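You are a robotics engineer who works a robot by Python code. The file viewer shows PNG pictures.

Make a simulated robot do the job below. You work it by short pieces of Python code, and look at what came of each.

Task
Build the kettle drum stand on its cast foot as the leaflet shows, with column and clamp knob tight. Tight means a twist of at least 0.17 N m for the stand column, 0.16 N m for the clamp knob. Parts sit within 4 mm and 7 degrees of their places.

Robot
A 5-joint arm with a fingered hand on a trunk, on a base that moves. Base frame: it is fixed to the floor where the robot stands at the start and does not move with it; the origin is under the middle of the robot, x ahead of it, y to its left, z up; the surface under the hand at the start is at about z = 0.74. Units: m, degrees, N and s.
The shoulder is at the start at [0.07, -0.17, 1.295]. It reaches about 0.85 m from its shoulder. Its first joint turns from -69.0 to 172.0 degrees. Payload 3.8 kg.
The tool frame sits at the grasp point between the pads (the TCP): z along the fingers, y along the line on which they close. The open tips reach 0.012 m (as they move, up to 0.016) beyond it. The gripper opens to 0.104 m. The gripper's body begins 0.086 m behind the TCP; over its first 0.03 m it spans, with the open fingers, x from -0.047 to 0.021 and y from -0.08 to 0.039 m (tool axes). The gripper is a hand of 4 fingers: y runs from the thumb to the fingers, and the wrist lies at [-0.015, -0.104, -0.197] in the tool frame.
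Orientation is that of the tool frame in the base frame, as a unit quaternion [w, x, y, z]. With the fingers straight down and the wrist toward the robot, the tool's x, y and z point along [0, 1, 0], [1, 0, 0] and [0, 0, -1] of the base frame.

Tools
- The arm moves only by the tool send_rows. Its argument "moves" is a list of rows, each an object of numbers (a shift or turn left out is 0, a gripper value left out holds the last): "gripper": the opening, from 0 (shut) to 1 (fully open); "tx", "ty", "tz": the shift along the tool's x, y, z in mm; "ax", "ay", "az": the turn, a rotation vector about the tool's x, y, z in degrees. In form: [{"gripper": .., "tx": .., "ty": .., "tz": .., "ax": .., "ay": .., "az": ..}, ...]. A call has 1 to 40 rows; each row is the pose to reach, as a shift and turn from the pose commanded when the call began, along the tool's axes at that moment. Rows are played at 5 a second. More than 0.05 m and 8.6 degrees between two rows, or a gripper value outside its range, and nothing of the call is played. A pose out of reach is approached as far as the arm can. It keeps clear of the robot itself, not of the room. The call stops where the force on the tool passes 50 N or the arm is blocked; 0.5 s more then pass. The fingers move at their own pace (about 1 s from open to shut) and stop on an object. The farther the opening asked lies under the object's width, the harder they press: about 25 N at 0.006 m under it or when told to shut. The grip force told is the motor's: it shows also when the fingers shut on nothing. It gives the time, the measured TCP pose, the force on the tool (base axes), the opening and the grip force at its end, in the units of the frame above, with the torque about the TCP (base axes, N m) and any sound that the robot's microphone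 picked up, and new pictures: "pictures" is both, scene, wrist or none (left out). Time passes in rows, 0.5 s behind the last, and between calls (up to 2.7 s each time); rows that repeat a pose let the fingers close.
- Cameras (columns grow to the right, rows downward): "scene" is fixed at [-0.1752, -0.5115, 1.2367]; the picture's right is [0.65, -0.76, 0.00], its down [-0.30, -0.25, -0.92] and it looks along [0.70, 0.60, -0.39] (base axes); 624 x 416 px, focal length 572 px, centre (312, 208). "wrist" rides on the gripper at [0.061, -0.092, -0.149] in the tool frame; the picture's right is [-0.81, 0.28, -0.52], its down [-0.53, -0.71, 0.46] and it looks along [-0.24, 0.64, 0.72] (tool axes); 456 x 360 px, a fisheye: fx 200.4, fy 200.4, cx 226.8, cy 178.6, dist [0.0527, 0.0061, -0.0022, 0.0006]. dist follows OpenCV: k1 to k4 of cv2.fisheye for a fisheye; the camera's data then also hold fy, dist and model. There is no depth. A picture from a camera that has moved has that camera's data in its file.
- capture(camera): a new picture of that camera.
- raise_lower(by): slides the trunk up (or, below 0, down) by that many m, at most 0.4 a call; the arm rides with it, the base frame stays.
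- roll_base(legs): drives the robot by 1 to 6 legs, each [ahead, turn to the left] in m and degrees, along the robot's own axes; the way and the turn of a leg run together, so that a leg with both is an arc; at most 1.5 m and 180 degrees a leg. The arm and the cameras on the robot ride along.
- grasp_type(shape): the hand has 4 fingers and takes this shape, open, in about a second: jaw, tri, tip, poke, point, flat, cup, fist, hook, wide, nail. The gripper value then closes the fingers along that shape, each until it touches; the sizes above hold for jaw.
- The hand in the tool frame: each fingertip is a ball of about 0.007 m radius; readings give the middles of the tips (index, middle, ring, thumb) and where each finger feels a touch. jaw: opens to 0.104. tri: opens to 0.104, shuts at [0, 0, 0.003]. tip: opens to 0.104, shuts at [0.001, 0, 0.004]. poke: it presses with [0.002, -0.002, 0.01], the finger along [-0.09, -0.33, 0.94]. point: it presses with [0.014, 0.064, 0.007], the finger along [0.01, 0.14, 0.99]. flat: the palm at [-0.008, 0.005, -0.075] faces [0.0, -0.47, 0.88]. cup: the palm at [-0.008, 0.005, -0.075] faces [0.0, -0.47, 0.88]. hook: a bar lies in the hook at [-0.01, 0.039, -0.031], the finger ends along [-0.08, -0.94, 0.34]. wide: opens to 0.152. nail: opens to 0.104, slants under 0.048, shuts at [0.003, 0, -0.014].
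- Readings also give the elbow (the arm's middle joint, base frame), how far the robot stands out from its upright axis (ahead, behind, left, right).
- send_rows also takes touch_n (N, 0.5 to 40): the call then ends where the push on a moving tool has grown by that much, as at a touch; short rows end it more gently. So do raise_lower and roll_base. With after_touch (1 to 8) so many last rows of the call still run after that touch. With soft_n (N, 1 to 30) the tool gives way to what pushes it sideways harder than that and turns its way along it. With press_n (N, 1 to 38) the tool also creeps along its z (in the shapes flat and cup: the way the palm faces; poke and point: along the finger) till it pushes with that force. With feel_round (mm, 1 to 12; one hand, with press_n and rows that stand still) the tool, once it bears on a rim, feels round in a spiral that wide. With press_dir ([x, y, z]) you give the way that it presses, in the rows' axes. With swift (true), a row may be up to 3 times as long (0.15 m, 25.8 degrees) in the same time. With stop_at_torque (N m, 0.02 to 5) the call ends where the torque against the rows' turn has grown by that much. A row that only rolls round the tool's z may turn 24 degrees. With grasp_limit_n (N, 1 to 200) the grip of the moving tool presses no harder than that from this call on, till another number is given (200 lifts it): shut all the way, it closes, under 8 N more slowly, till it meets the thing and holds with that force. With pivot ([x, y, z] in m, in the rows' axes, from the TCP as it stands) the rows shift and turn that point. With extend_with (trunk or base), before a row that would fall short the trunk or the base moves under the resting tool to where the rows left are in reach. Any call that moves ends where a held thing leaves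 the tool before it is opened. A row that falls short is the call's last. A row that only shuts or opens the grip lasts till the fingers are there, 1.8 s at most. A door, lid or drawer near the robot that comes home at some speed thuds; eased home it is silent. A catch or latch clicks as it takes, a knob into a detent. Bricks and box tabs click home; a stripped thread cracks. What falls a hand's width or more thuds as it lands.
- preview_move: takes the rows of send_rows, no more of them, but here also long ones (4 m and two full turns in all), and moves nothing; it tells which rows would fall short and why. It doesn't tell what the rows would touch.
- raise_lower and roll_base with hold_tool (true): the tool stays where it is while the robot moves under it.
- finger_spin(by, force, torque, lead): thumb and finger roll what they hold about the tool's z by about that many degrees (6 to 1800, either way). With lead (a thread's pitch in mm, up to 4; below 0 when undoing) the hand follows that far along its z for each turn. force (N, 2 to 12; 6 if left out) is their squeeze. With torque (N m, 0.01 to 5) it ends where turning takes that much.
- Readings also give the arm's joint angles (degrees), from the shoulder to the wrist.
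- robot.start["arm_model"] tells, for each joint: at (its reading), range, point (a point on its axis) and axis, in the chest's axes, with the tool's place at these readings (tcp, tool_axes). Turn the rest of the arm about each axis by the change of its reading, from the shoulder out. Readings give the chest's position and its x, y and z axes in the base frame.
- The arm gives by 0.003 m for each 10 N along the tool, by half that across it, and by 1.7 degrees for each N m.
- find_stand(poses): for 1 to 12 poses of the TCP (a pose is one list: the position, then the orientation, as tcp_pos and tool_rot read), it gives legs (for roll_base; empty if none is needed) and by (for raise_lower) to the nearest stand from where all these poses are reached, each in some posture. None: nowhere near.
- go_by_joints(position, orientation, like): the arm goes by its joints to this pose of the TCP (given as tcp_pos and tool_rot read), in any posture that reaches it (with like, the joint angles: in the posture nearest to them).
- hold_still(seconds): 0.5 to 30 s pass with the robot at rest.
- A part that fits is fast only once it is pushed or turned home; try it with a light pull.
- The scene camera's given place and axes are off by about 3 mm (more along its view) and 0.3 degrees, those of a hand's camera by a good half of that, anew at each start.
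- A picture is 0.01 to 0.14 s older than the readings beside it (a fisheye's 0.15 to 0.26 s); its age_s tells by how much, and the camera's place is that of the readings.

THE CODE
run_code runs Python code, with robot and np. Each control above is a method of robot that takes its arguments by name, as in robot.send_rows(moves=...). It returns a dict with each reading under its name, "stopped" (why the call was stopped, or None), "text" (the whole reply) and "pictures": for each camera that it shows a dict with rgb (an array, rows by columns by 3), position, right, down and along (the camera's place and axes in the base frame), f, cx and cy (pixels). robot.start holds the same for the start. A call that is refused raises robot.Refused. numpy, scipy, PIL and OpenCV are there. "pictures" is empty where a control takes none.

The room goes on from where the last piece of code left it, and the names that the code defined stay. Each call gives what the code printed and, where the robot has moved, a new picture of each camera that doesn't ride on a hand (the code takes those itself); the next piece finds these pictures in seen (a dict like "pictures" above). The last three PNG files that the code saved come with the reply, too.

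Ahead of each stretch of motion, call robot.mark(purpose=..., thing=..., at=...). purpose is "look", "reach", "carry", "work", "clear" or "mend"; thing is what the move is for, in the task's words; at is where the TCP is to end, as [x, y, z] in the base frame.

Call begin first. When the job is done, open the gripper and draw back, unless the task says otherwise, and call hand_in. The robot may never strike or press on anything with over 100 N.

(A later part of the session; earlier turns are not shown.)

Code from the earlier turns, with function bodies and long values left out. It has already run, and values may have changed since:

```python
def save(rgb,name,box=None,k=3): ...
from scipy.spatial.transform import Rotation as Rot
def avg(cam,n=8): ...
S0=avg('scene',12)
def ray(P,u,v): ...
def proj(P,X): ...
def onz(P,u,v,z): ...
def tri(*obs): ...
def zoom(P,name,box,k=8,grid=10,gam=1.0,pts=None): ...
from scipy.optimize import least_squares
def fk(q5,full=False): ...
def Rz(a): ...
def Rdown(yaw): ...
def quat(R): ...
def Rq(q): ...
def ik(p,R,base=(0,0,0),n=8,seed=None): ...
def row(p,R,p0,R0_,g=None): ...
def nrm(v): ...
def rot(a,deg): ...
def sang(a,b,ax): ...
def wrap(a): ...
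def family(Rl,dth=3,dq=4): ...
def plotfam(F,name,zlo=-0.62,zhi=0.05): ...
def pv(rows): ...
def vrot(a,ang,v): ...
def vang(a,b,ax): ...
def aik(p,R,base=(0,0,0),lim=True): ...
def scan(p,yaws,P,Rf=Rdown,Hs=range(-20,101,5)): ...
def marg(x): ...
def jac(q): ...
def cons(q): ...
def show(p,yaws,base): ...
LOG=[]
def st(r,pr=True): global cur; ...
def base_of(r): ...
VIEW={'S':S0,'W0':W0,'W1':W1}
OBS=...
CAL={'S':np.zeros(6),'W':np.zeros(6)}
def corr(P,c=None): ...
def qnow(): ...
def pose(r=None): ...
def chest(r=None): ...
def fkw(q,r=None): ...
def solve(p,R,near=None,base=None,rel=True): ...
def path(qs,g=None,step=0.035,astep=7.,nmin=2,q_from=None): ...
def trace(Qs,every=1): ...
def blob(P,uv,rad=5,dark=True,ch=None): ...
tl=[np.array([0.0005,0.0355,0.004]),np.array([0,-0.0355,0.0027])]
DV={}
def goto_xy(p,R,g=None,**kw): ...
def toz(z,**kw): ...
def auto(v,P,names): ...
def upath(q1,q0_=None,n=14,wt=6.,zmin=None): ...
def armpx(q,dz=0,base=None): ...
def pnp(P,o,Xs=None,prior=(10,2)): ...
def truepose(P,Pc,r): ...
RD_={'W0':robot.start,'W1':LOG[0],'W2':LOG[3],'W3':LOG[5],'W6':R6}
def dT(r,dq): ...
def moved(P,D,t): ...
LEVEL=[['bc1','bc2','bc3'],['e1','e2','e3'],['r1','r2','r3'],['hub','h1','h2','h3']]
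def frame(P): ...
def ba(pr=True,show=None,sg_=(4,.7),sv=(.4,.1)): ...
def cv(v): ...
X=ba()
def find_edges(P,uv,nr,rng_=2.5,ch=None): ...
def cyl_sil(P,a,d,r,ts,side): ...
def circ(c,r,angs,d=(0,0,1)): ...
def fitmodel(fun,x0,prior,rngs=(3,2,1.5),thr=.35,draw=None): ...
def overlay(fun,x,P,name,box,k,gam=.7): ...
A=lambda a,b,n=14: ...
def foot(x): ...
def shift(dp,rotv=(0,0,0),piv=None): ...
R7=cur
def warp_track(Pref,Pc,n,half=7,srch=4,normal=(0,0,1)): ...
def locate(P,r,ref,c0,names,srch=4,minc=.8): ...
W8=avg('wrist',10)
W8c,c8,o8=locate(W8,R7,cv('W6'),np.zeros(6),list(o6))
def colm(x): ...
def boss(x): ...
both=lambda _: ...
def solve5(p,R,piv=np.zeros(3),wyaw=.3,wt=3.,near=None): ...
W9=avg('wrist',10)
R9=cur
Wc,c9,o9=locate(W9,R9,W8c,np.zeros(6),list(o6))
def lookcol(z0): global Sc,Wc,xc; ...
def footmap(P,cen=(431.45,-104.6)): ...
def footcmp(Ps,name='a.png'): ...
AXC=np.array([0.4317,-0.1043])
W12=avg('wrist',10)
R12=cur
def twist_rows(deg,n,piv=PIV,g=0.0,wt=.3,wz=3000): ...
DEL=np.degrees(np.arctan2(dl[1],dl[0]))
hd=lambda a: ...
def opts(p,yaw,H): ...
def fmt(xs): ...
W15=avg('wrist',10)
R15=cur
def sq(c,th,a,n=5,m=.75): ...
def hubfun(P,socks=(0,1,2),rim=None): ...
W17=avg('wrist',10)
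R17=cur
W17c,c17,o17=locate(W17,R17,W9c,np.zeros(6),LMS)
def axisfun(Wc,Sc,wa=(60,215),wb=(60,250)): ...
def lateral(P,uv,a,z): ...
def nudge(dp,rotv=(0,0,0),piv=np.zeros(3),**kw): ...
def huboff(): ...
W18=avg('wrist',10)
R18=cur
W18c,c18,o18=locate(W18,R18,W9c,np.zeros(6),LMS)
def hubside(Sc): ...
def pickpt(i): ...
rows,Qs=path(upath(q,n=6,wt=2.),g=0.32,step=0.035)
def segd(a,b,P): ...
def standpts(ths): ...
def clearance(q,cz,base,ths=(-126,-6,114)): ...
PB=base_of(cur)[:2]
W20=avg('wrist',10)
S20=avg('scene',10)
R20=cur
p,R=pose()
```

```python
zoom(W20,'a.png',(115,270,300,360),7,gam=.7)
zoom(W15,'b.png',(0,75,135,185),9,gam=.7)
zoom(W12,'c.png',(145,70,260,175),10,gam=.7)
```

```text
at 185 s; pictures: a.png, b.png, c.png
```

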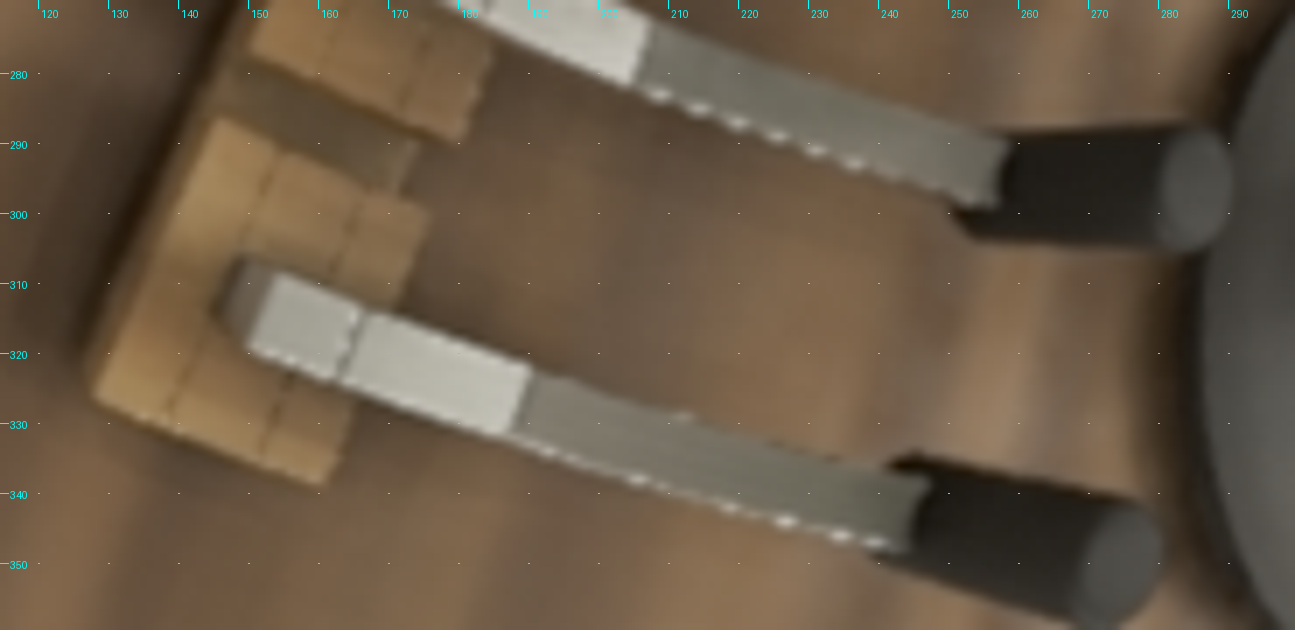

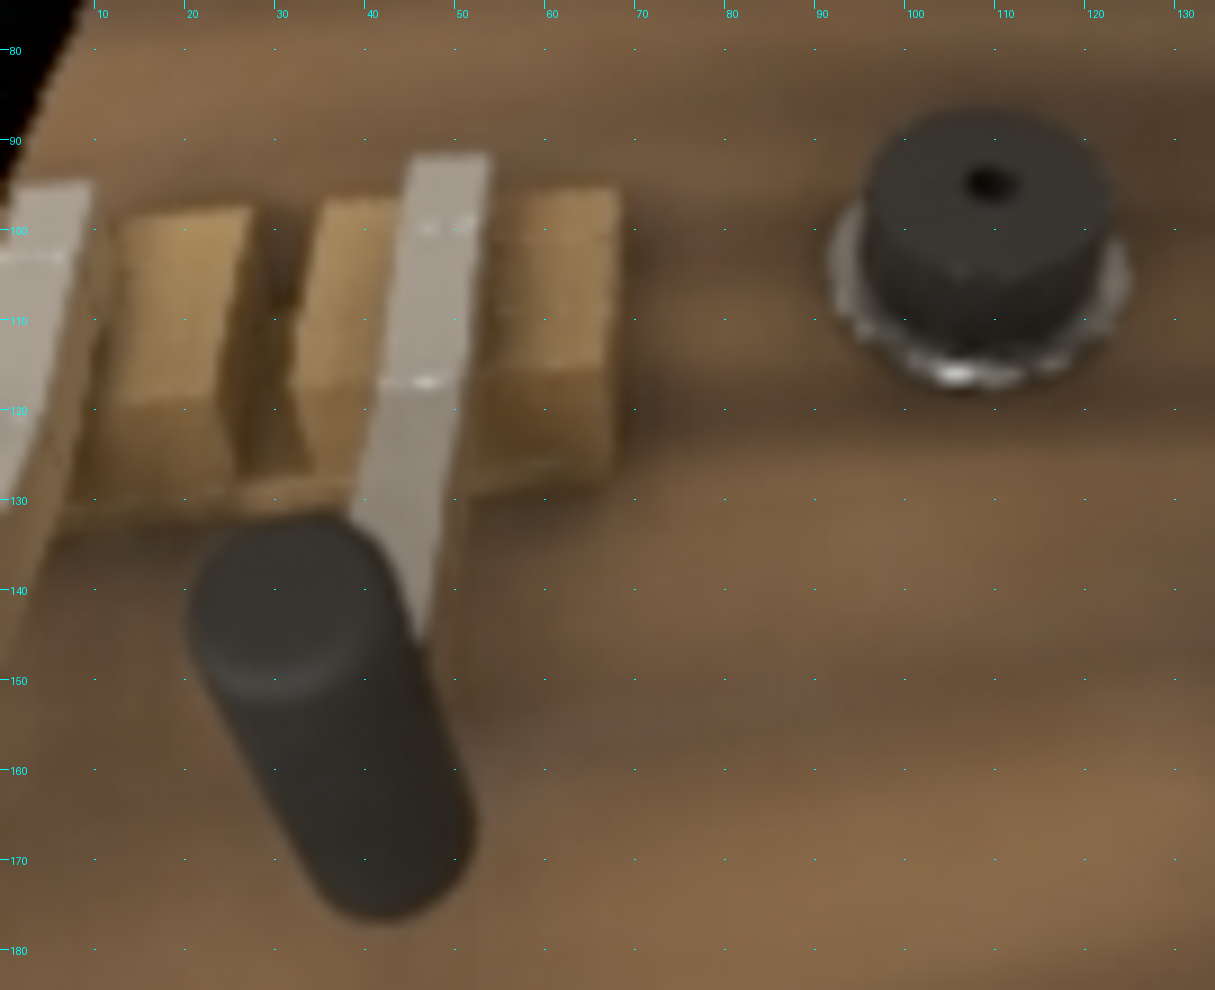

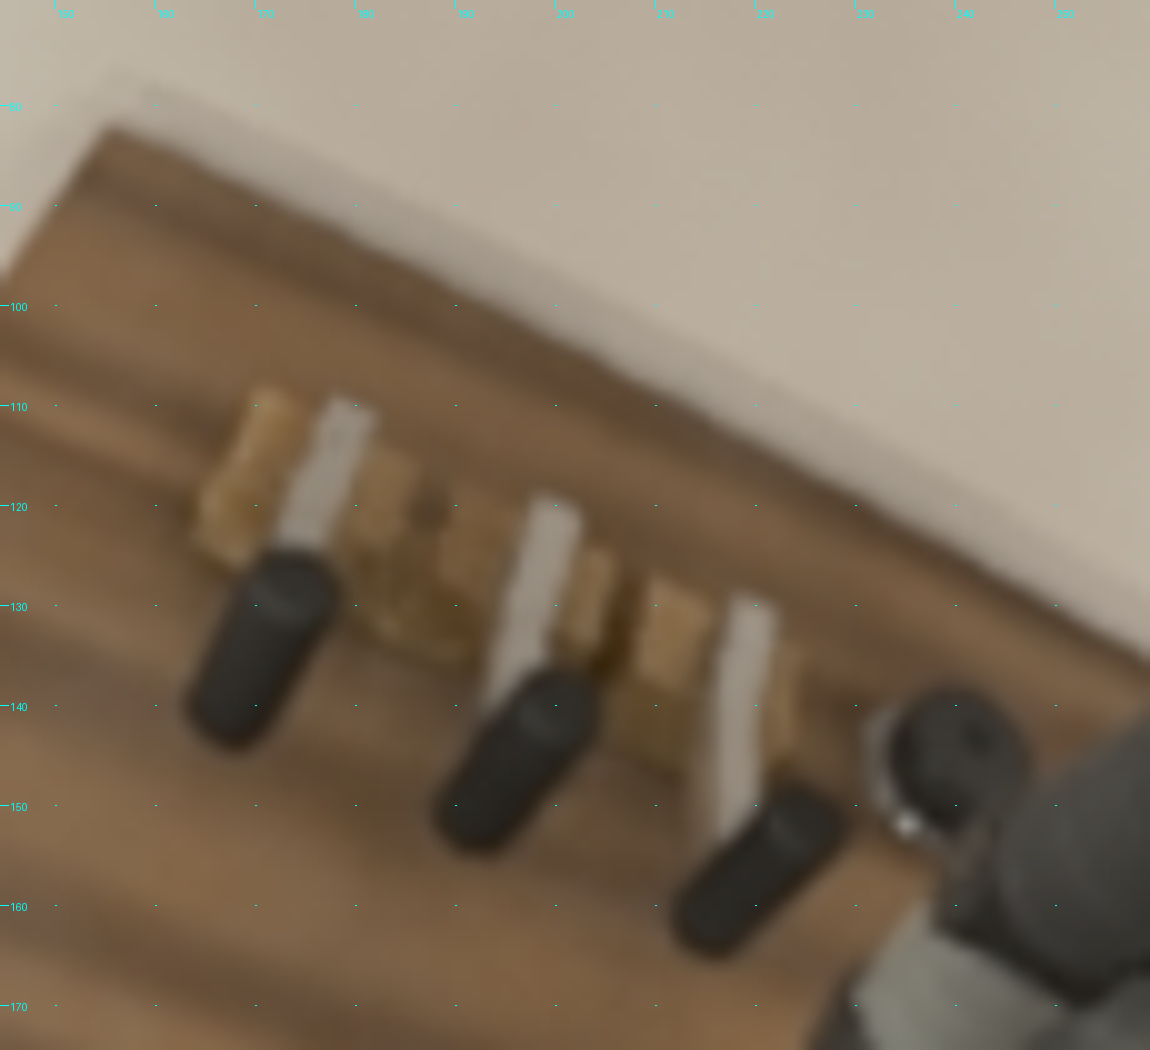

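```python
def addview(v,P,r,o):
    VIEW[v]=P;RD_[v]=r
    for n,uv in o.items(): OBS.setdefault(n,{})[v]=tuple(uv)
addview('W8',W8,R7,o8);addview('W9',W9,R9,o9);addview('W17',W17,R17,o17);addview('W18',W18,R18,o18)
addview('W12',W12,R12,dict(tc=(155.2,81.8),blk=(170.2,107.6),e1=(179.9,109.7),e2=(200.3,119.5),e3=(220,129.3),r1=(173.6,128.3),r2=(199.8,140.3),r3=(224.7,152),knob=(242.2,143.4),bc2=(274.8,257.3),rodsh=(212.6,224.1)))
addview('W15',W15,R15,dict(e2=(5.2,94.8),e3=(49.6,91.6),blk3=(68.2,95.2),r3=(31.2,141.2),knob=blob(W15,(109.6,95),4.5),hub=blob(W15,(212.4,223.1),6,ch=0),h1=blob(W15,(213.5,206.4),8.5,ch=0),h3=blob(W15,(196.4,228.7),9,ch=0),bc2=(246.3,269.5),bc3=(146,151.8),bc1=(194.9,297.3)))
addview('W20',W20,R20,dict(e3=(193.7,217.3),e2=(173.8,261.8),e1=(151.7,313.9),k1=(189,326.8),blk=(127.6,326.5),blk3=(185.4,201),knob=blob(W20,(197.5,168.2),4.5),r1=(274.7,350),r2=(285.4,296.4),Lc=blob(W20,(375.3,146.8),2.5,False),La=blob(W20,(371.8,122.3),3),Ld=blob(W20,(391.7,150),3)))
OBS['rodsh']['S']=(371.2,230.3)
LOOSE={'W1':(2,.4),'W2':(4,.3),'W3':(2,.2),'W6':(10,2)}
HAND=[('S',LOG[3],tl[0],(371.2,159.6),1.5),('S',LOG[3],tl[1],(382.7,173.3),1.5)]
def ba(pr=True,show=None,sv=(.9,.1)):
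    names=list(OBS); X0=np.array([X[n] if n in X else tri(*[(VIEW[v],*uv) for v,uv in OBS[n].items()])[0] for n in names])*1000
    wv=[k for k in VIEW if k!='S']; m=12+6*len(wv); pri=np.array([np.repeat(LOOSE.get(k,sv),3) for k in wv])
    idx={v:([i for i,n in enumerate(names) if v in OBS[n]],np.array([OBS[n][v] for n in names if v in OBS[n]])) for v in VIEW}
    def f(x):
        cs,cw=x[:6],x[6:12]; Xp=x[m:].reshape(-1,3)/1000; dv=x[12:m].reshape(-1,6)
        V={k:corr(VIEW[k],cw+dv[i]) for i,k in enumerate(wv)}; V['S']=corr(VIEW['S'],cs)
        r=[cs/[3,3,5,.3,.3,.3],cw/[1.8,1.8,2.5,.25,.25,.25],(dv/pri).ravel()]
        for v,(ii,uv) in idx.items():
            if ii: r.append(((proj(V[v],Xp[ii])-uv)/0.3).ravel())
        for v,rd,t_,uv,sg in HAND:
            p,R=pose(rd); r.append((proj(V[v],p+R@t_)-uv)/sg)
        for g in LEVEL:
            z=np.array([Xp[names.index(n),2] for n in g]); r.append((z-z.mean())*1000/.25)
        return np.concatenate(r)
    s=least_squares(f,np.r_[CAL['S'],CAL['W'],np.concatenate([DV.get(k,np.zeros(6)) for k in wv]),X0.ravel()],loss='soft_l1',f_scale=2.,max_nfev=25)
    CAL['S']=s.x[:6];CAL['W']=s.x[6:12]; Xn=dict(zip(names,s.x[m:].reshape(-1,3)/1000))
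    for i,k in enumerate(wv): DV[k]=s.x[12+6*i:18+6*i]
    sd=np.sqrt(np.diag(np.linalg.inv(s.jac.T@s.jac)))
    if pr:
        print('cost',s.cost,CAL['S'].round(2),CAL['W'].round(2),'sd',sd[:12].round(2))
        for k in wv:
            pt,Rt,dr=truepose(VIEW[k],cv(k),RD_[k]); print(k,'true-read',((pt-pose(RD_[k])[0])*1000).round(1),dr.round(2))
        for i,n in enumerate(names):
            if show is None or n in show: print(n,(Xn[n]*1000).round(1),sd[m+3*i:m+3+3*i].round(1),{v:e.round(1).tolist() for v,uv in OBS[n].items() for e in [proj(cv(v),Xn[n])-uv] if np.abs(e).max()>.55})
    return Xn
X=ba()
p,R=pose(); Wc=cv('W20'); pt,Rt,_=truepose(W20,Wc,R20)
for n in('e3','r3','e2','r2'): print(n,'in tool',(Rt.T@(X[n]-pt)*1000).round(1))
```

```text
cost 119.31435163861248 [ 2.28  0.36 -2.73 -0.01 -0.24  0.18] [ 0.48  0.21  0.5  -0.16 -0.02  0.13] sd [1.98 2.14 2.26 0.12 0.12 0.1  0.96 0.87 1.2  0.1  0.09 0.11]
W0 true-read [-0.6  0.8  0.1] [ 0.01 -0.01  0.06]
W1 true-read [-0.8  0.7  0.5] [-0.02  0.03  0.02]
W2 true-read [ 1.7 -0.9 -0.4] [-0.09  0.04 -0.04]
W3 true-read [ 0.4 -1.2  0.1] [ 0.11 -0.13 -0.11]
W6 true-read [-3.1 -6.5 -2.1] [-0.02  0.05  1.98]
W8 true-read [-0.4  0.3 -0.6] [0.07 0.03 0.03]
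W9 true-read [-0.   0.3  0.1] [0.02 0.   0.04]
W17 true-read [ 0.5 -1.1  0.6] [-0.07 -0.06 -0.08]
W18 true-read [-0.5 -0.8  0.8] [-0.    0.01  0.01]
W12 true-read [ 1.2  0.  -1.3] [-0.1   0.02 -0.05]
W15 true-read [-0.8  0.6 -0.5] [ 0.03  0.06 -0.11]
W20 true-read [0.7 0.4 0.5] [-0.08 -0.05  0.08]
stud [ 431.6 -103.7  784. ] [0.9 0.9 1.6] {}
coltip [638.5  32.8 921.6] [1.  0.9 1.6] {}
colsh [637.9  32.9 871. ] [1.  0.8 1.6] {}
hub [626.  -42.8 777.2] [0.9 0.8 1.6] {}
h1 [637.7 -27.9 777.3] [0.9 0.8 1.6] {}
h2 [633.1 -60.5 777.2] [0.9 0.8 1.6] {}
h3 [606.9 -40.1 777.2] [0.9 0.8 1.6] {'W15': [0.3, -0.7]}
knob [586.4 158.9 760.9] [0.9 0.9 1.6] {}
bc1 [ 579.2 -100.1  750.2] [0.9 0.8 1.6] {}
bc2 [ 651.  -111.   750.3] [1.  0.9 1.6] {}
bc3 [607.6  68.2 750.3] [0.9 0.9 1.6] {}
r1 [396.6  73.4 822.8] [0.7 0.8 1.5] {'W9': [0.6, -0.4]}
r2 [445.8  65.4 822.8] [0.7 0.7 1.5] {}
e1 [412.6 171.2 781.7] [0.8 0.9 1.6] {}
e2 [461.8 163.  781.7] [0.8 0.8 1.6] {}
e3 [511.5 154.8 781.7] [0.8 0.8 1.6] {'W20': [-0.1, -0.6]}
k1 [407.  135.4 779.5] [0.8 0.8 1.6] {}
blk [394.5 185.7 765.1] [0.9 0.9 1.6] {}
tc [344.5 298.1 739.6] [1.1 1.4 1.9] {}
r3 [495.   57.5 822.7] [0.8 0.7 1.5] {}
blk3 [533.6 163.1 764.8] [0.9 0.9 1.6] {'W17': [-0.8, -0.3], 'W18': [-0.8, -0.2]}
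Lc [ 729.2 -143.1  898.5] [1.2 1.  1.6] {'W20': [-4.7, -0.5]}
La [750.  -98.3 921.6] [1.2 1.  1.5] {}
Lb [ 702.9 -139.   851.4] [1.1 0.9 1.6] {}
Ld [ 738.2 -191.4  920.8] [1.3 1.  1.6] {'W20': [0.6, 0.1]}
rodsh [ 432.9 -102.4  889.9] [1.1 0.9 1.7] {}
e3 in tool [19.6 -0.2 32.4]
r3 in tool [-79.2  -0.7  -8.3]
e2 in tool [ 19.7 -50.5  32.5]
r2 in tool [-79.4 -50.5  -8.4]
at 185 s; pictures: none, as the robot has not moved
```

```python
del OBS['Lc']['W20']
AXC=np.array([0.4323,-0.1028]); W9c=cv('W9'); W17c=cv('W17'); S0c=corr(S0)
st(robot.raise_lower(by=-0.034))
st(robot.send_rows(moves=[{'gripper':0.0},{'gripper':0.0}])); print(cur['fingertips'])
```

```text
t 186.1 stop None | tcp [0.507, 0.1357, 0.7784] yaw -9.4 zaxis [-0.002 -0.001 -1.   ] | F [0.9, 0.1, 0.3] T [-0.02, 0.02, 0.03] | w 0.033 0.0 | q [0.5, 35.6, 0.0, 95.3, 0.0, -85.5, 75.7] chest [-0.1021, -0.0438, 1.2535]
t 188.8 stop None | tcp [0.5079, 0.1333, 0.7779] yaw -9.2 zaxis [-0.002 -0.001 -1.   ] | F [1.7, -1.0, 0.5] T [-0.02, -0.01, 0.0] | w 0.0041 25.2 | q [0.5, 35.6, 0.0, 95.0, 0.0, -85.3, 75.7] chest [-0.1017, -0.0438, 1.2534]
    {'mean force': [1.06, -0.32, 0.0], 'touch': [[0.0072, 0.0048, 0.0039], [-0.0075, 0.0036, 0.0044], None, [0.0006, -0.0044, 0.0023]], "joints allow a turn about the tool's z of": [0.0, 0.0]}
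[[0.0065, 0.0095, 0.0044], [-0.0094, 0.0079, 0.0042], [-0.0254, -0.0051, -0.0651], [0.0005, -0.0096, 0.0026]]
at 189 s; pictures: scene
```

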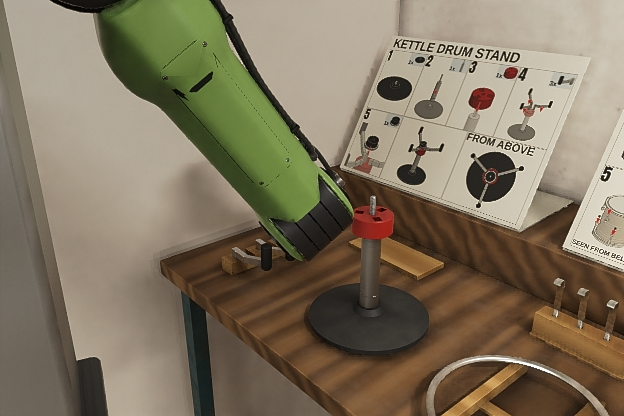

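```python
W21=avg('wrist',10); R21=cur
zoom(W21,'a.png',(150,160,280,280),9,gam=.7,pts=proj(corr(W21),[X[n] for n in('e3','e2','blk3','knob','r3')]))
for H in(38,41,44,47):
    for x in opts(np.r_[AXC,0.965]+hd(-126)*0.032,-36,H): print(H,x.round(2),cons(x[:5]).round(2))
```

```text
38 [ -11.31   37.61  126.54 -107.93   84.07    1.37] [-0.32 -0.85  0.42  6.73 -0.18  1.38]
41 [ -16.73   38.92  122.21 -101.14   90.07    1.4 ] [-0.28 -0.82  0.5   7.14  0.18  1.02]
44 [-21.31  40.   118.1  -95.29  95.57   1.43] [-0.23 -0.79  0.57  7.51  0.52  0.62]
47 [-25.16  40.8  114.23 -90.28 100.57   1.46] [-0.18 -0.77  0.61  7.85  0.83  0.21]
at 189 s; pictures: a.png
```

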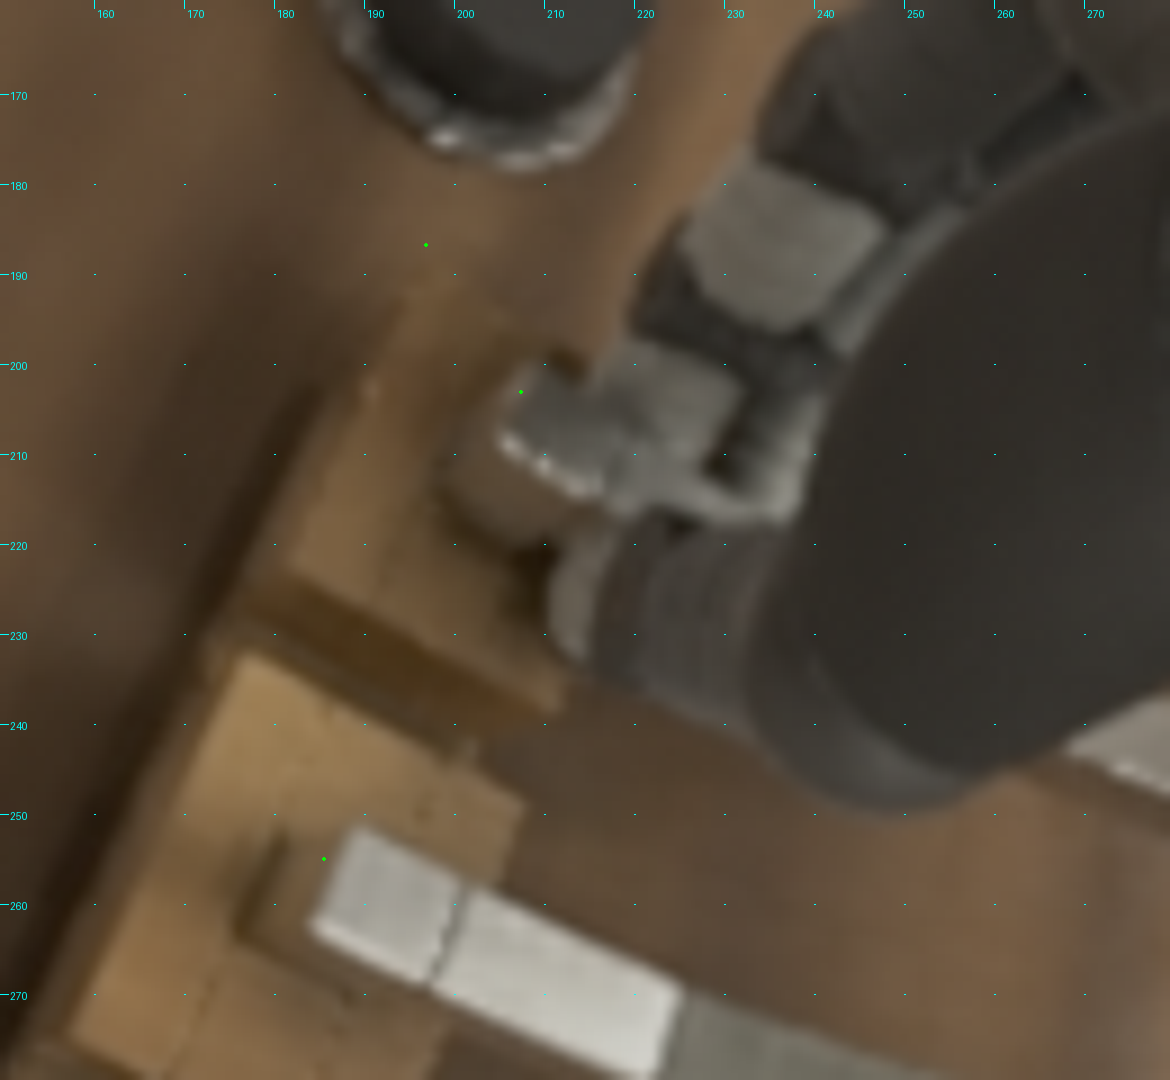

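```python
tgA=np.r_[AXC,0.930]+hd(-126)*0.032
robot.mark(purpose='carry',thing='first stand arm',at=tgA.tolist())
r=st(robot.raise_lower(by=0.025,touch_n=8))
if r['stopped'] is None:
    toz(0.988)
    st(robot.roll_base(legs=[[0,-19.5]])); print(base_of(cur),cur['fingertips'])
```

```text
t 191.0 stop None | tcp [0.5071, 0.1359, 0.8024] yaw -9.4 zaxis [-0.002 -0.001 -1.   ] | F [-0.3, 0.3, 0.0] T [0.02, 0.01, 0.0] | w 0.0039 24.7 | q [0.5, 35.6, 0.0, 95.3, 0.0, -85.5, 75.7] chest [-0.1025, -0.0414, 1.2756]
    {'touch': [[0.0058, 0.0043, 0.0045], [-0.0089, 0.0042, 0.0034], None, [-0.0005, -0.0058, 0.0015]]}
t 193.6 stop None | tcp [0.5076, 0.1349, 0.9887] yaw -9.4 zaxis [-0.002 -0.001 -1.   ] | F [-0.6, 0.8, -0.6] T [0.03, 0.01, 0.0] | w 0.0044 24.8 | q [0.5, 35.7, 0.0, 95.6, 0.0, -85.9, 75.7] chest [-0.0998, -0.0428, 1.4601]
    {'touch': [[0.0069, 0.0044, 0.003], [-0.0115, 0.004, 0.0044], None, [-0.0026, -0.0053, 0.0024]]}
t 195.4 stop None | tcp [0.5325, -0.0785, 0.9893] yaw -29.3 zaxis [-0.002 -0.001 -1.   ] | F [0.1, 0.3, -1.0] T [0.02, 0.01, 0.02] | w 0.0039 24.8 | q [0.8, 35.7, 0.0, 95.6, 0.0, -86.4, 76.0] chest [-0.1011, -0.0442, 1.4583]
    {'touch': [[0.0077, 0.0022, 0.0034], [-0.0085, 0.005, 0.0041], None, [-0.003, -0.006, 0.0018]]}
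(-0.10146034999999999, -0.044546600000000006, np.float64(43.88575196402068)) [[0.0072, 0.0068, 0.0036], [-0.0087, 0.008, 0.0047], [-0.025, -0.0046, -0.0656], [-0.004, -0.0111, 0.002]]
at 195 s; pictures: scene
```

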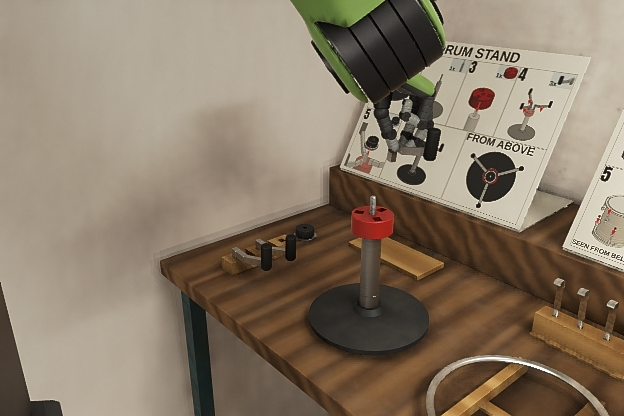

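```python
W22=avg('wrist',10); S22=avg('scene',12); R22=cur
p,R=pose(); c_=proj(corr(S22),p).astype(int); print(c_)
zoom(W22,'a.png',(170,170,300,290),9,gam=.7); zoom(S22,'b.png',(c_[0]-45,c_[1]-50,c_[0]+65,c_[1]+90),8,gam=.7)
zoom(W22,'c.png',(0,0,456,360),3,grid=20,gam=.8,pts=proj(corr(W22),list(X.values())))
```

```text
[398 143]
at 195 s; pictures: a.png, b.png, c.png
```

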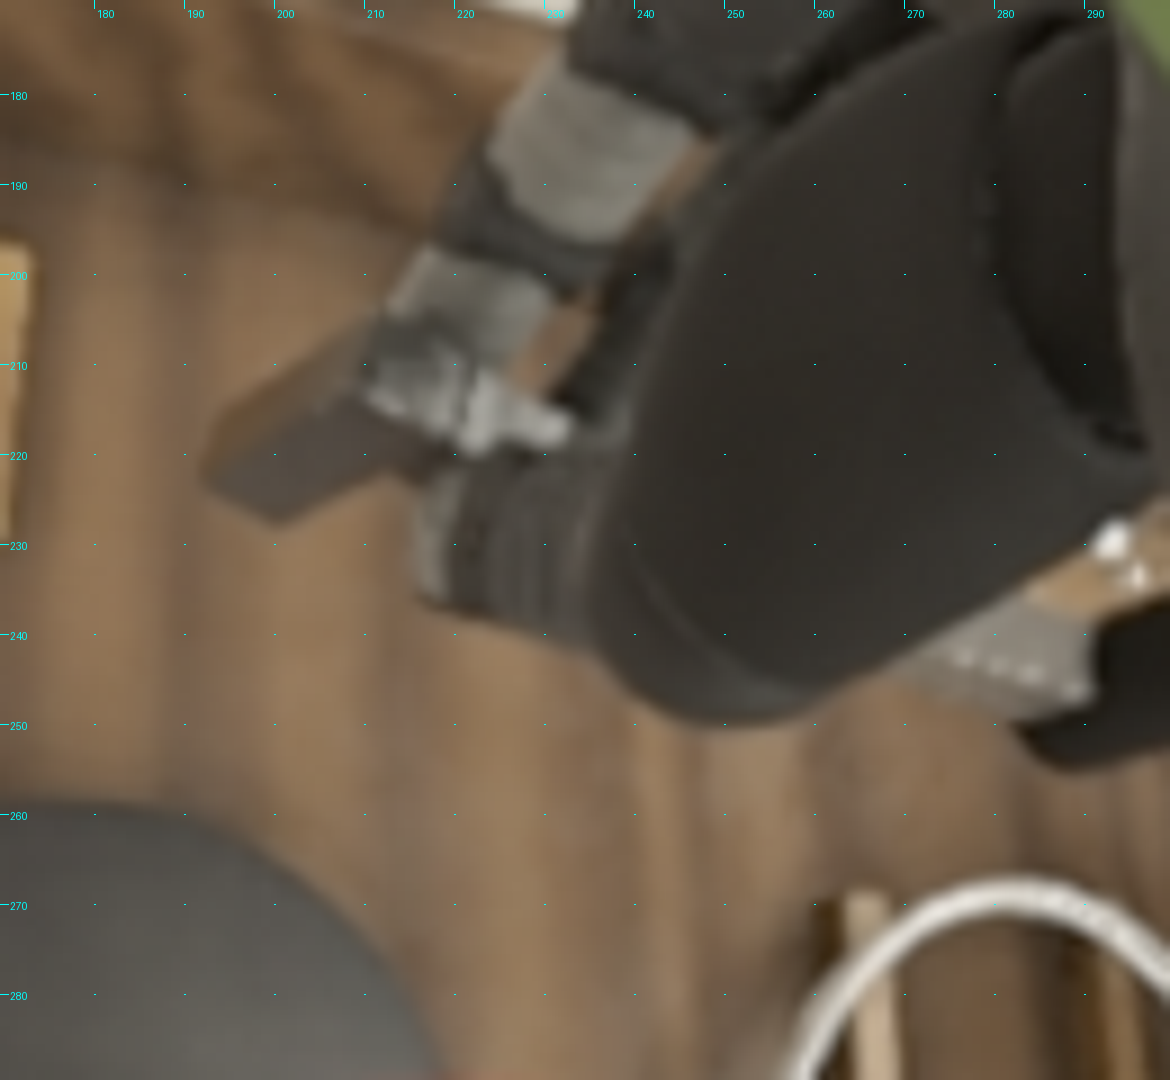

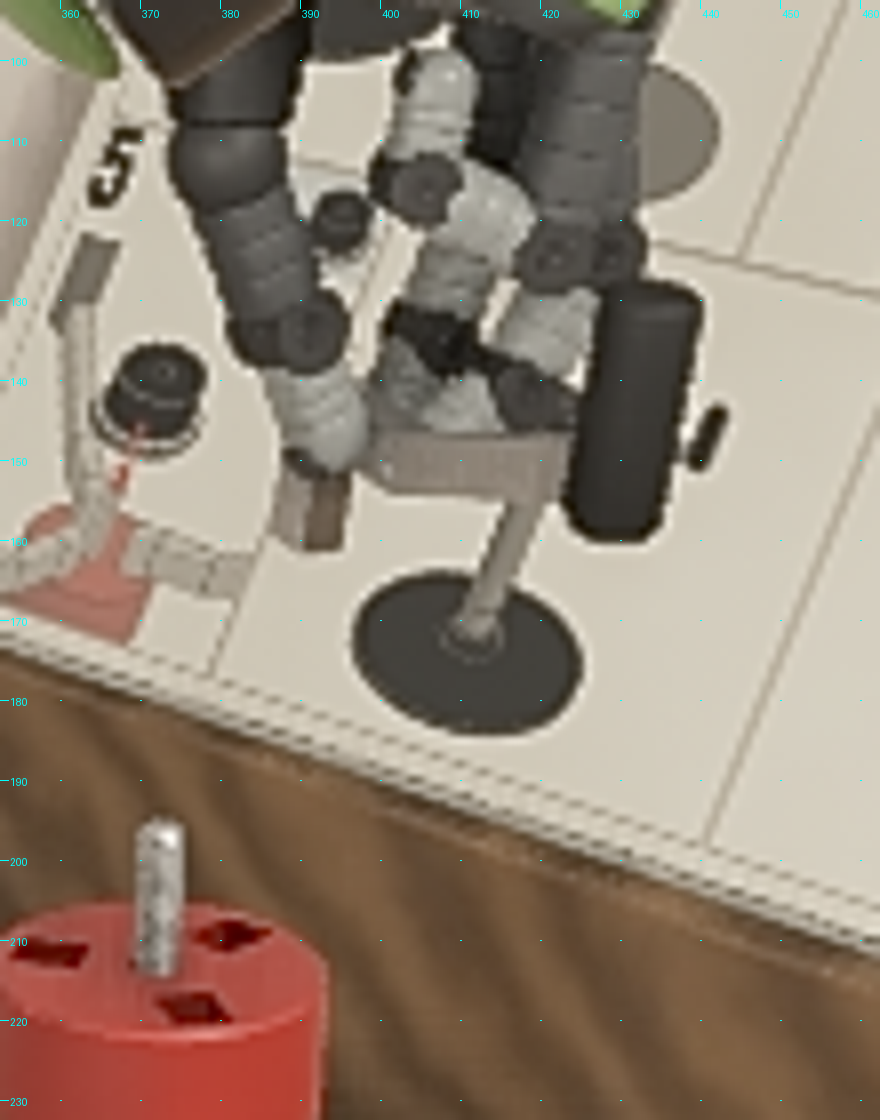

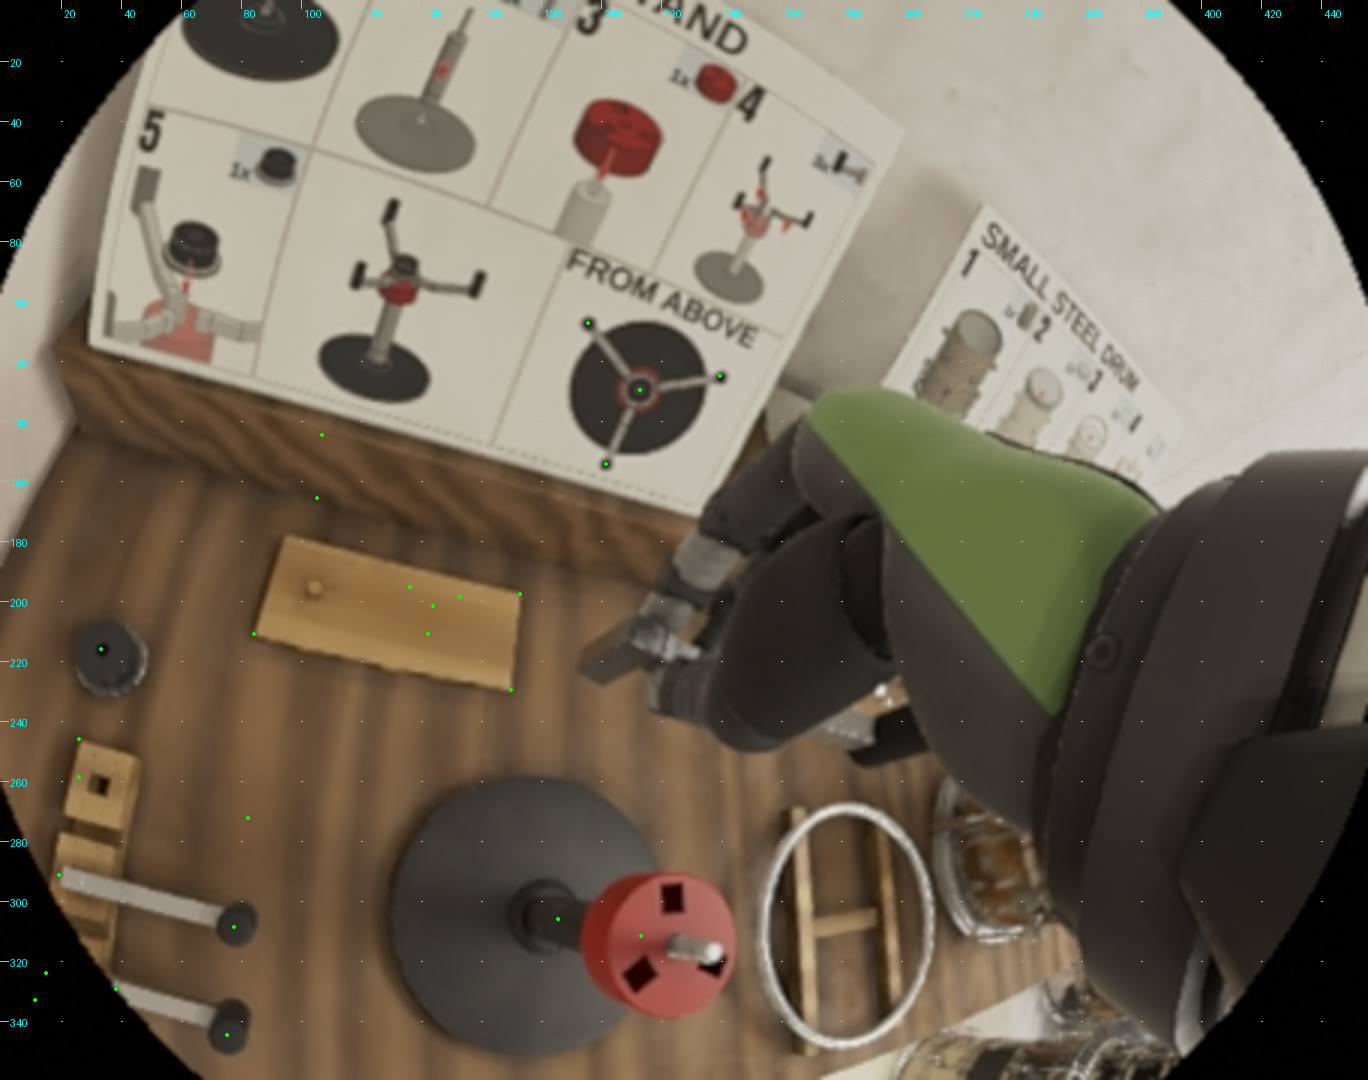

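```python
W20c=cv('W20')
DIM=dict(w=4.8,pl=11.2,k=36.,h=14.,sl=.27,rs=98.8,rr=8.7,rt=41.,rb=-3.,Lp=34.)
def ln(a,b,n=10): return np.linspace(np.array(a,float),np.array(b,float),n)
def armT(x):
    """x: inner-end top centre (mm), heading, pitch (outer end up), roll"""
    Rm=Rz(x[3])@Rot.from_euler('y',-x[4],degrees=True).as_matrix()@Rot.from_euler('x',x[5],degrees=True).as_matrix()
    return (lambda P:(np.array(x[:3])+np.asarray(P,float)@Rm.T)/1000),Rm
def rub(P,T,Rm,D,z0,z1,side,n=10): return (P,cyl_sil(P,T([D['rs'],0,0]),Rm[:,2],D['rr']/1000,A(z0,z1,n)/1000,side))
def rcirc(P,T,D,z,a0,a1,r=None,n=10):
    a=np.radians(A(a0,a1,n)); r=r or D['rr']-.7; return (P,T(np.stack([D['rs']+r*np.cos(a),r*np.sin(a),0*a+z],1)))
def dimfun(x):
    D=dict(zip(DIM,x[8:17]));o=[]
    for j in(0,1):
        T,Rm=armT([*x[4*j:4*j+4],0,0]); w=D['w']; zs=lambda s:(s-D['k'])*D['sl']-1
        o+=[(W20c,T(ln([1,sg*w,0],[34,sg*w,0]))) for sg in(1,-1)]+[(W20c,T(ln([40,sg*w,zs(40)],[85,sg*w,zs(85)]))) for sg in(1,-1)]
        o+=[(W20c,T(ln([s,-3,0],[s,3,0],5))) for s in(0,D['k'])]
        o+=[rub(W20c,T,Rm,D,20,37,sg) for sg in((1,-1) if j else (-1,))]+[rub(S0c,T,Rm,D,12,37,sg) for sg in(1,-1)]
        o+=[rcirc(S0c,T,D,D['rt'],70,190),rcirc(S0c,T,D,D['rb'],-100,0),rcirc(W20c,T,D,D['rt'],-60,60)]
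        if j==0:
            o+=[(S0c,T(ln([1,sg*w,0],[34,sg*w,0]))) for sg in(1,-1)]+[(S0c,T(ln([40,sg*w,zs(40)],[82,sg*w,zs(82)]))) for sg in(1,-1)]
            o+=[(S0c,T(ln([14,-w,-D['h']],[34,-w,-D['h']]))),(S0c,T(ln([40,-w,zs(40)-D['h']],[82,-w,zs(82)-D['h']]))),(S0c,T(ln([0,-w,-2],[0,-w,-12],5)))]
    return o
x0=np.r_[X['e1']*1000,DEL,X['e2']*1000,DEL,list(DIM.values())[:9]]
xd=fitmodel(dimfun,x0,[2,2,2,2]*2+[1,.1,2,3,.1,2,1,2,4],rngs=(2.5,2,1.5,1.2),thr=.15)
print(dict(zip(DIM,xd[8:].round(2))))
overlay(dimfun,xd,W20c,'a.png',(135,245,300,360),8);overlay(dimfun,xd,S0c,'b.png',(220,225,305,280),14)
```

```text
fit [412.57 170.63 779.87 -99.45 461.88 162.62 780.08 -99.36   5.23  11.2   34.91  11.6    0.28  97.2    8.68  43.47   1.38] sd [0.09 0.12 0.18 0.08 0.12 0.15 0.27 0.09 0.04 0.1  0.15 0.28 0.01 0.17 0.07 0.25 0.29] res [(10, 0.1), (10, 0.21), (10, 0.41), (8, 0.1), (5, 0.0), (5, 0.09), (10, 0.06), (10, 0.2), (10, 0.24), (6, 0.12), (10, 0.19), (9, 0.11), (10, 0.1), (10, 0.26), (10, 0.18), (10, 0.1), (10, 0.12), (7, 0.23), (3, 0.3), (10, 0.0), (10, 0.16), (10, 0.11), (10, 0.2), (5, 0.01), (5, 0.01), (10, 0.28), (10, 0.1), (10, 0.11), (10, 0.35), (10, 0.24), (10, 0.1), (10, 0.12)]
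{'w': np.float64(5.23), 'pl': np.float64(11.2), 'k': np.float64(34.91), 'h': np.float64(11.6), 'sl': np.float64(0.28), 'rs': np.float64(97.2), 'rr': np.float64(8.68), 'rt': np.float64(43.47), 'rb': np.float64(1.38)}
at 195 s; pictures: a.png, b.png
```

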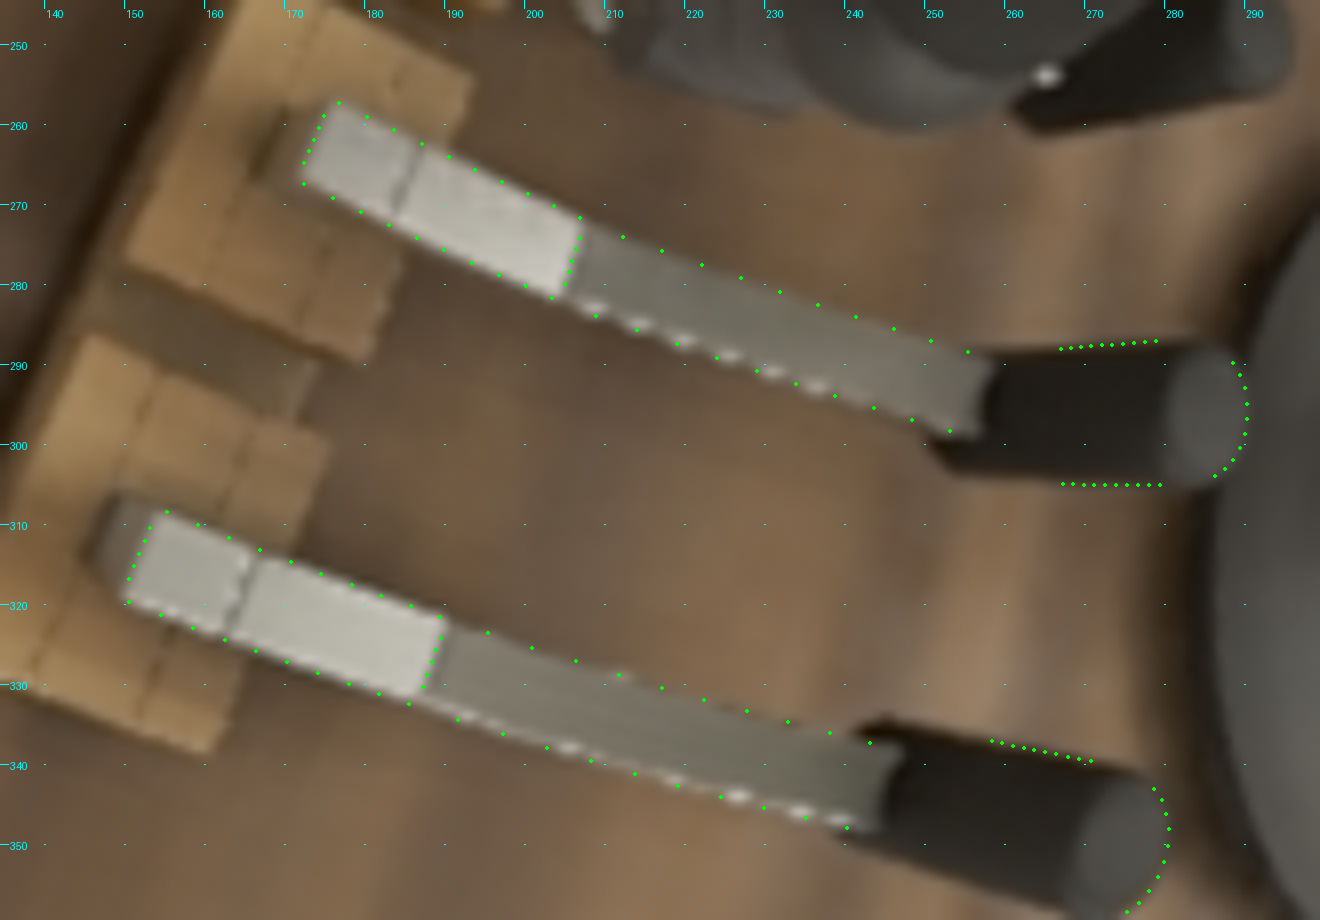

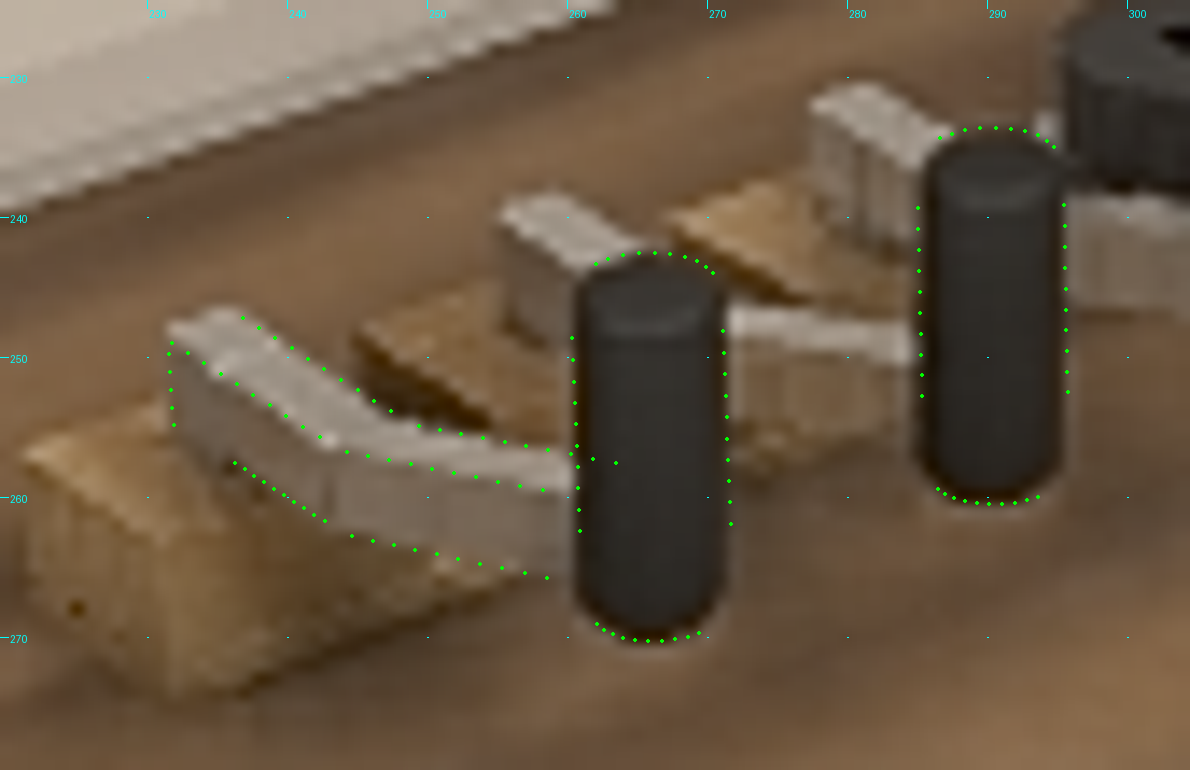

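```python
DIM.update(w=5.0,pl=12.,k=35.,h=12.,sl=.28,rs=97.2,rr=8.7,rt=43.5,rb=1.4,Lp=32.)
W22c,c22,o22=locate(W22,R22,W9c,np.zeros(6),['knob','bc1','bc2','bc3','Lc','La','Lb','Ld'],minc=.7); S22c=corr(S22)
zoom(W22,'c.png',(255,205,345,275),12,gam=.6)
def ptfit(obs,x0,prior):
    def f(x):
        T,Rm=armT(x); D=dict(DIM,Lp=x[6])
        return np.concatenate([(proj(P,T(pt(D)))-uv)/s for P,pt,uv,s in obs]+[(x-x0)/prior])
    s=least_squares(f,x0,loss='soft_l1'); print(s.x.round(2),s.fun[:-7].round(1)); return s.x
p,R=pose()
obs=[(W22c,lambda D:[0,-5,-D['Lp']],(191.5,222.3),.5),(W22c,lambda D:[12,-5,-D['Lp']],(200.3,228.3),.5),(W22c,lambda D:[0,5,-D['Lp']],(194,214.7),1),(W22c,lambda D:[0,-5,0],(209.5,213.3),.7),
 (S22c,lambda D:[97.2,0,43.5],(434,129.3),.5),(S22c,lambda D:[97.2,0,1.4],(429,158.2),.5),(S22c,lambda D:[12,5,-D['Lp']],(395,161),.5),(S22c,lambda D:[12,-5,-D['Lp']],(390.3,161.3),.5)]
xp=ptfit(obs,np.r_[(p+R@[.017,0,-.002])*1000,-119.3,0,0,32],np.array([10,10,10,20,20,20,8]))
def heldfun(Wc,Sc):
    def fun(x):
        T,Rm=armT(x);D=DIM;w=D['w'];L=-x[6];pl=D['pl'];zs=lambda s:(s-D['k'])*D['sl']-1
        o=[(Wc,T(ln([1.5,-w,L],[pl-1.5,-w,L],6))),(Wc,T(ln([0,-w+1.5,L],[0,w-1.5,L],5))),(Wc,T(ln([0,w,L+2],[0,w,-4]))),(Wc,T(ln([0,-w,L+2],[0,-w,-3]))),(Wc,T(ln([pl,-w,L+2],[pl,-w,-15],8))),
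           (Wc,T(ln([1,-w,0],[10,-w,0],5))),rub(Wc,T,Rm,D,4,30,1),rub(Wc,T,Rm,D,4,30,-1)]
        o+=[rub(Sc,T,Rm,D,5,39,1),rub(Sc,T,Rm,D,20,39,-1),rcirc(Sc,T,D,D['rt'],100,220),rcirc(Sc,T,D,D['rb'],-80,30),(Sc,T(ln([40,-w,zs(40)-12],[70,-w,zs(70)-12]))),
            (Sc,T(ln([pl,w,L+2],[pl,w,-17],6))),(Sc,T(ln([pl,-w,L+2],[pl,-w,-19],6))),(Sc,T(ln([0,-w,L+2],[0,-w,-17],6))),(Sc,T(ln([pl,-3,L],[pl,3,L],4)))]
        return o
    return fun
fh=heldfun(W22c,S22c); xq=fitmodel(fh,xp,[3,3,3,4,4,4,3],rngs=(2,1.5,1.2),thr=.15)
overlay(fh,xq,W22c,'a.png',(180,190,330,270),9);overlay(fh,xq,S22c,'b.png',(375,115,450,175),14)
def inhand(x,P,Pc,r):
    pt,Rt,_=truepose(P,Pc,r);T,Rm=armT(x); tip=Rt.T@(T([6,0,-x[6]])-pt); Ra=Rt.T@Rm
    print('peg tip in tool',(tip*1000).round(1),'inner top',(Rt.T@(T([0,0,0])-pt)*1000).round(1),'out dir',Ra[:,0].round(3),'up',Ra[:,2].round(3)); return tip,Ra
TIP,RA=inhand(xq,W22,W22c,R22)
```

```text
landmarks ['knob', 'bc1', 'bc2', 'bc3', 'Lc', 'La', 'Lb', 'Ld'] res 0.14 0.3 true-read [1.  0.8 1.4] [-0.02  0.28 -0.2 ]
[ 538.29  -61.02  996.2  -114.4    -4.58   -1.31   35.5 ] [-1.6  1.9  1.1 -0.  -0.5 -0.   0.1 -1.1 -0.6 -0.1  0.5  0.5  1.6 -0.8 -0.2  0.1]
fit [ 538.66  -61.    994.37 -114.43   -3.6    -1.68   34.23] sd [0.26 0.16 0.39 0.29 0.22 0.54 0.43] res [(6, 0.09), (5, 0.11), (10, 0.48), (8, 0.48), (8, 0.53), (5, 0.38), (1, 0.67), (5, 0.74), (9, 0.3), (10, 0.2), (10, 0.1), (10, 0.19), (10, 0.2), (5, 0.6), (6, 0.2), (6, 0.25), (4, 0.17)]
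peg tip in tool [13.3 -4.2 30.8] inner top [17.1 -3.7 -3.8] out dir [-0.994  0.089  0.067] up [-0.064  0.03  -0.997]
at 195 s; pictures: c.png, a.png, b.png
```

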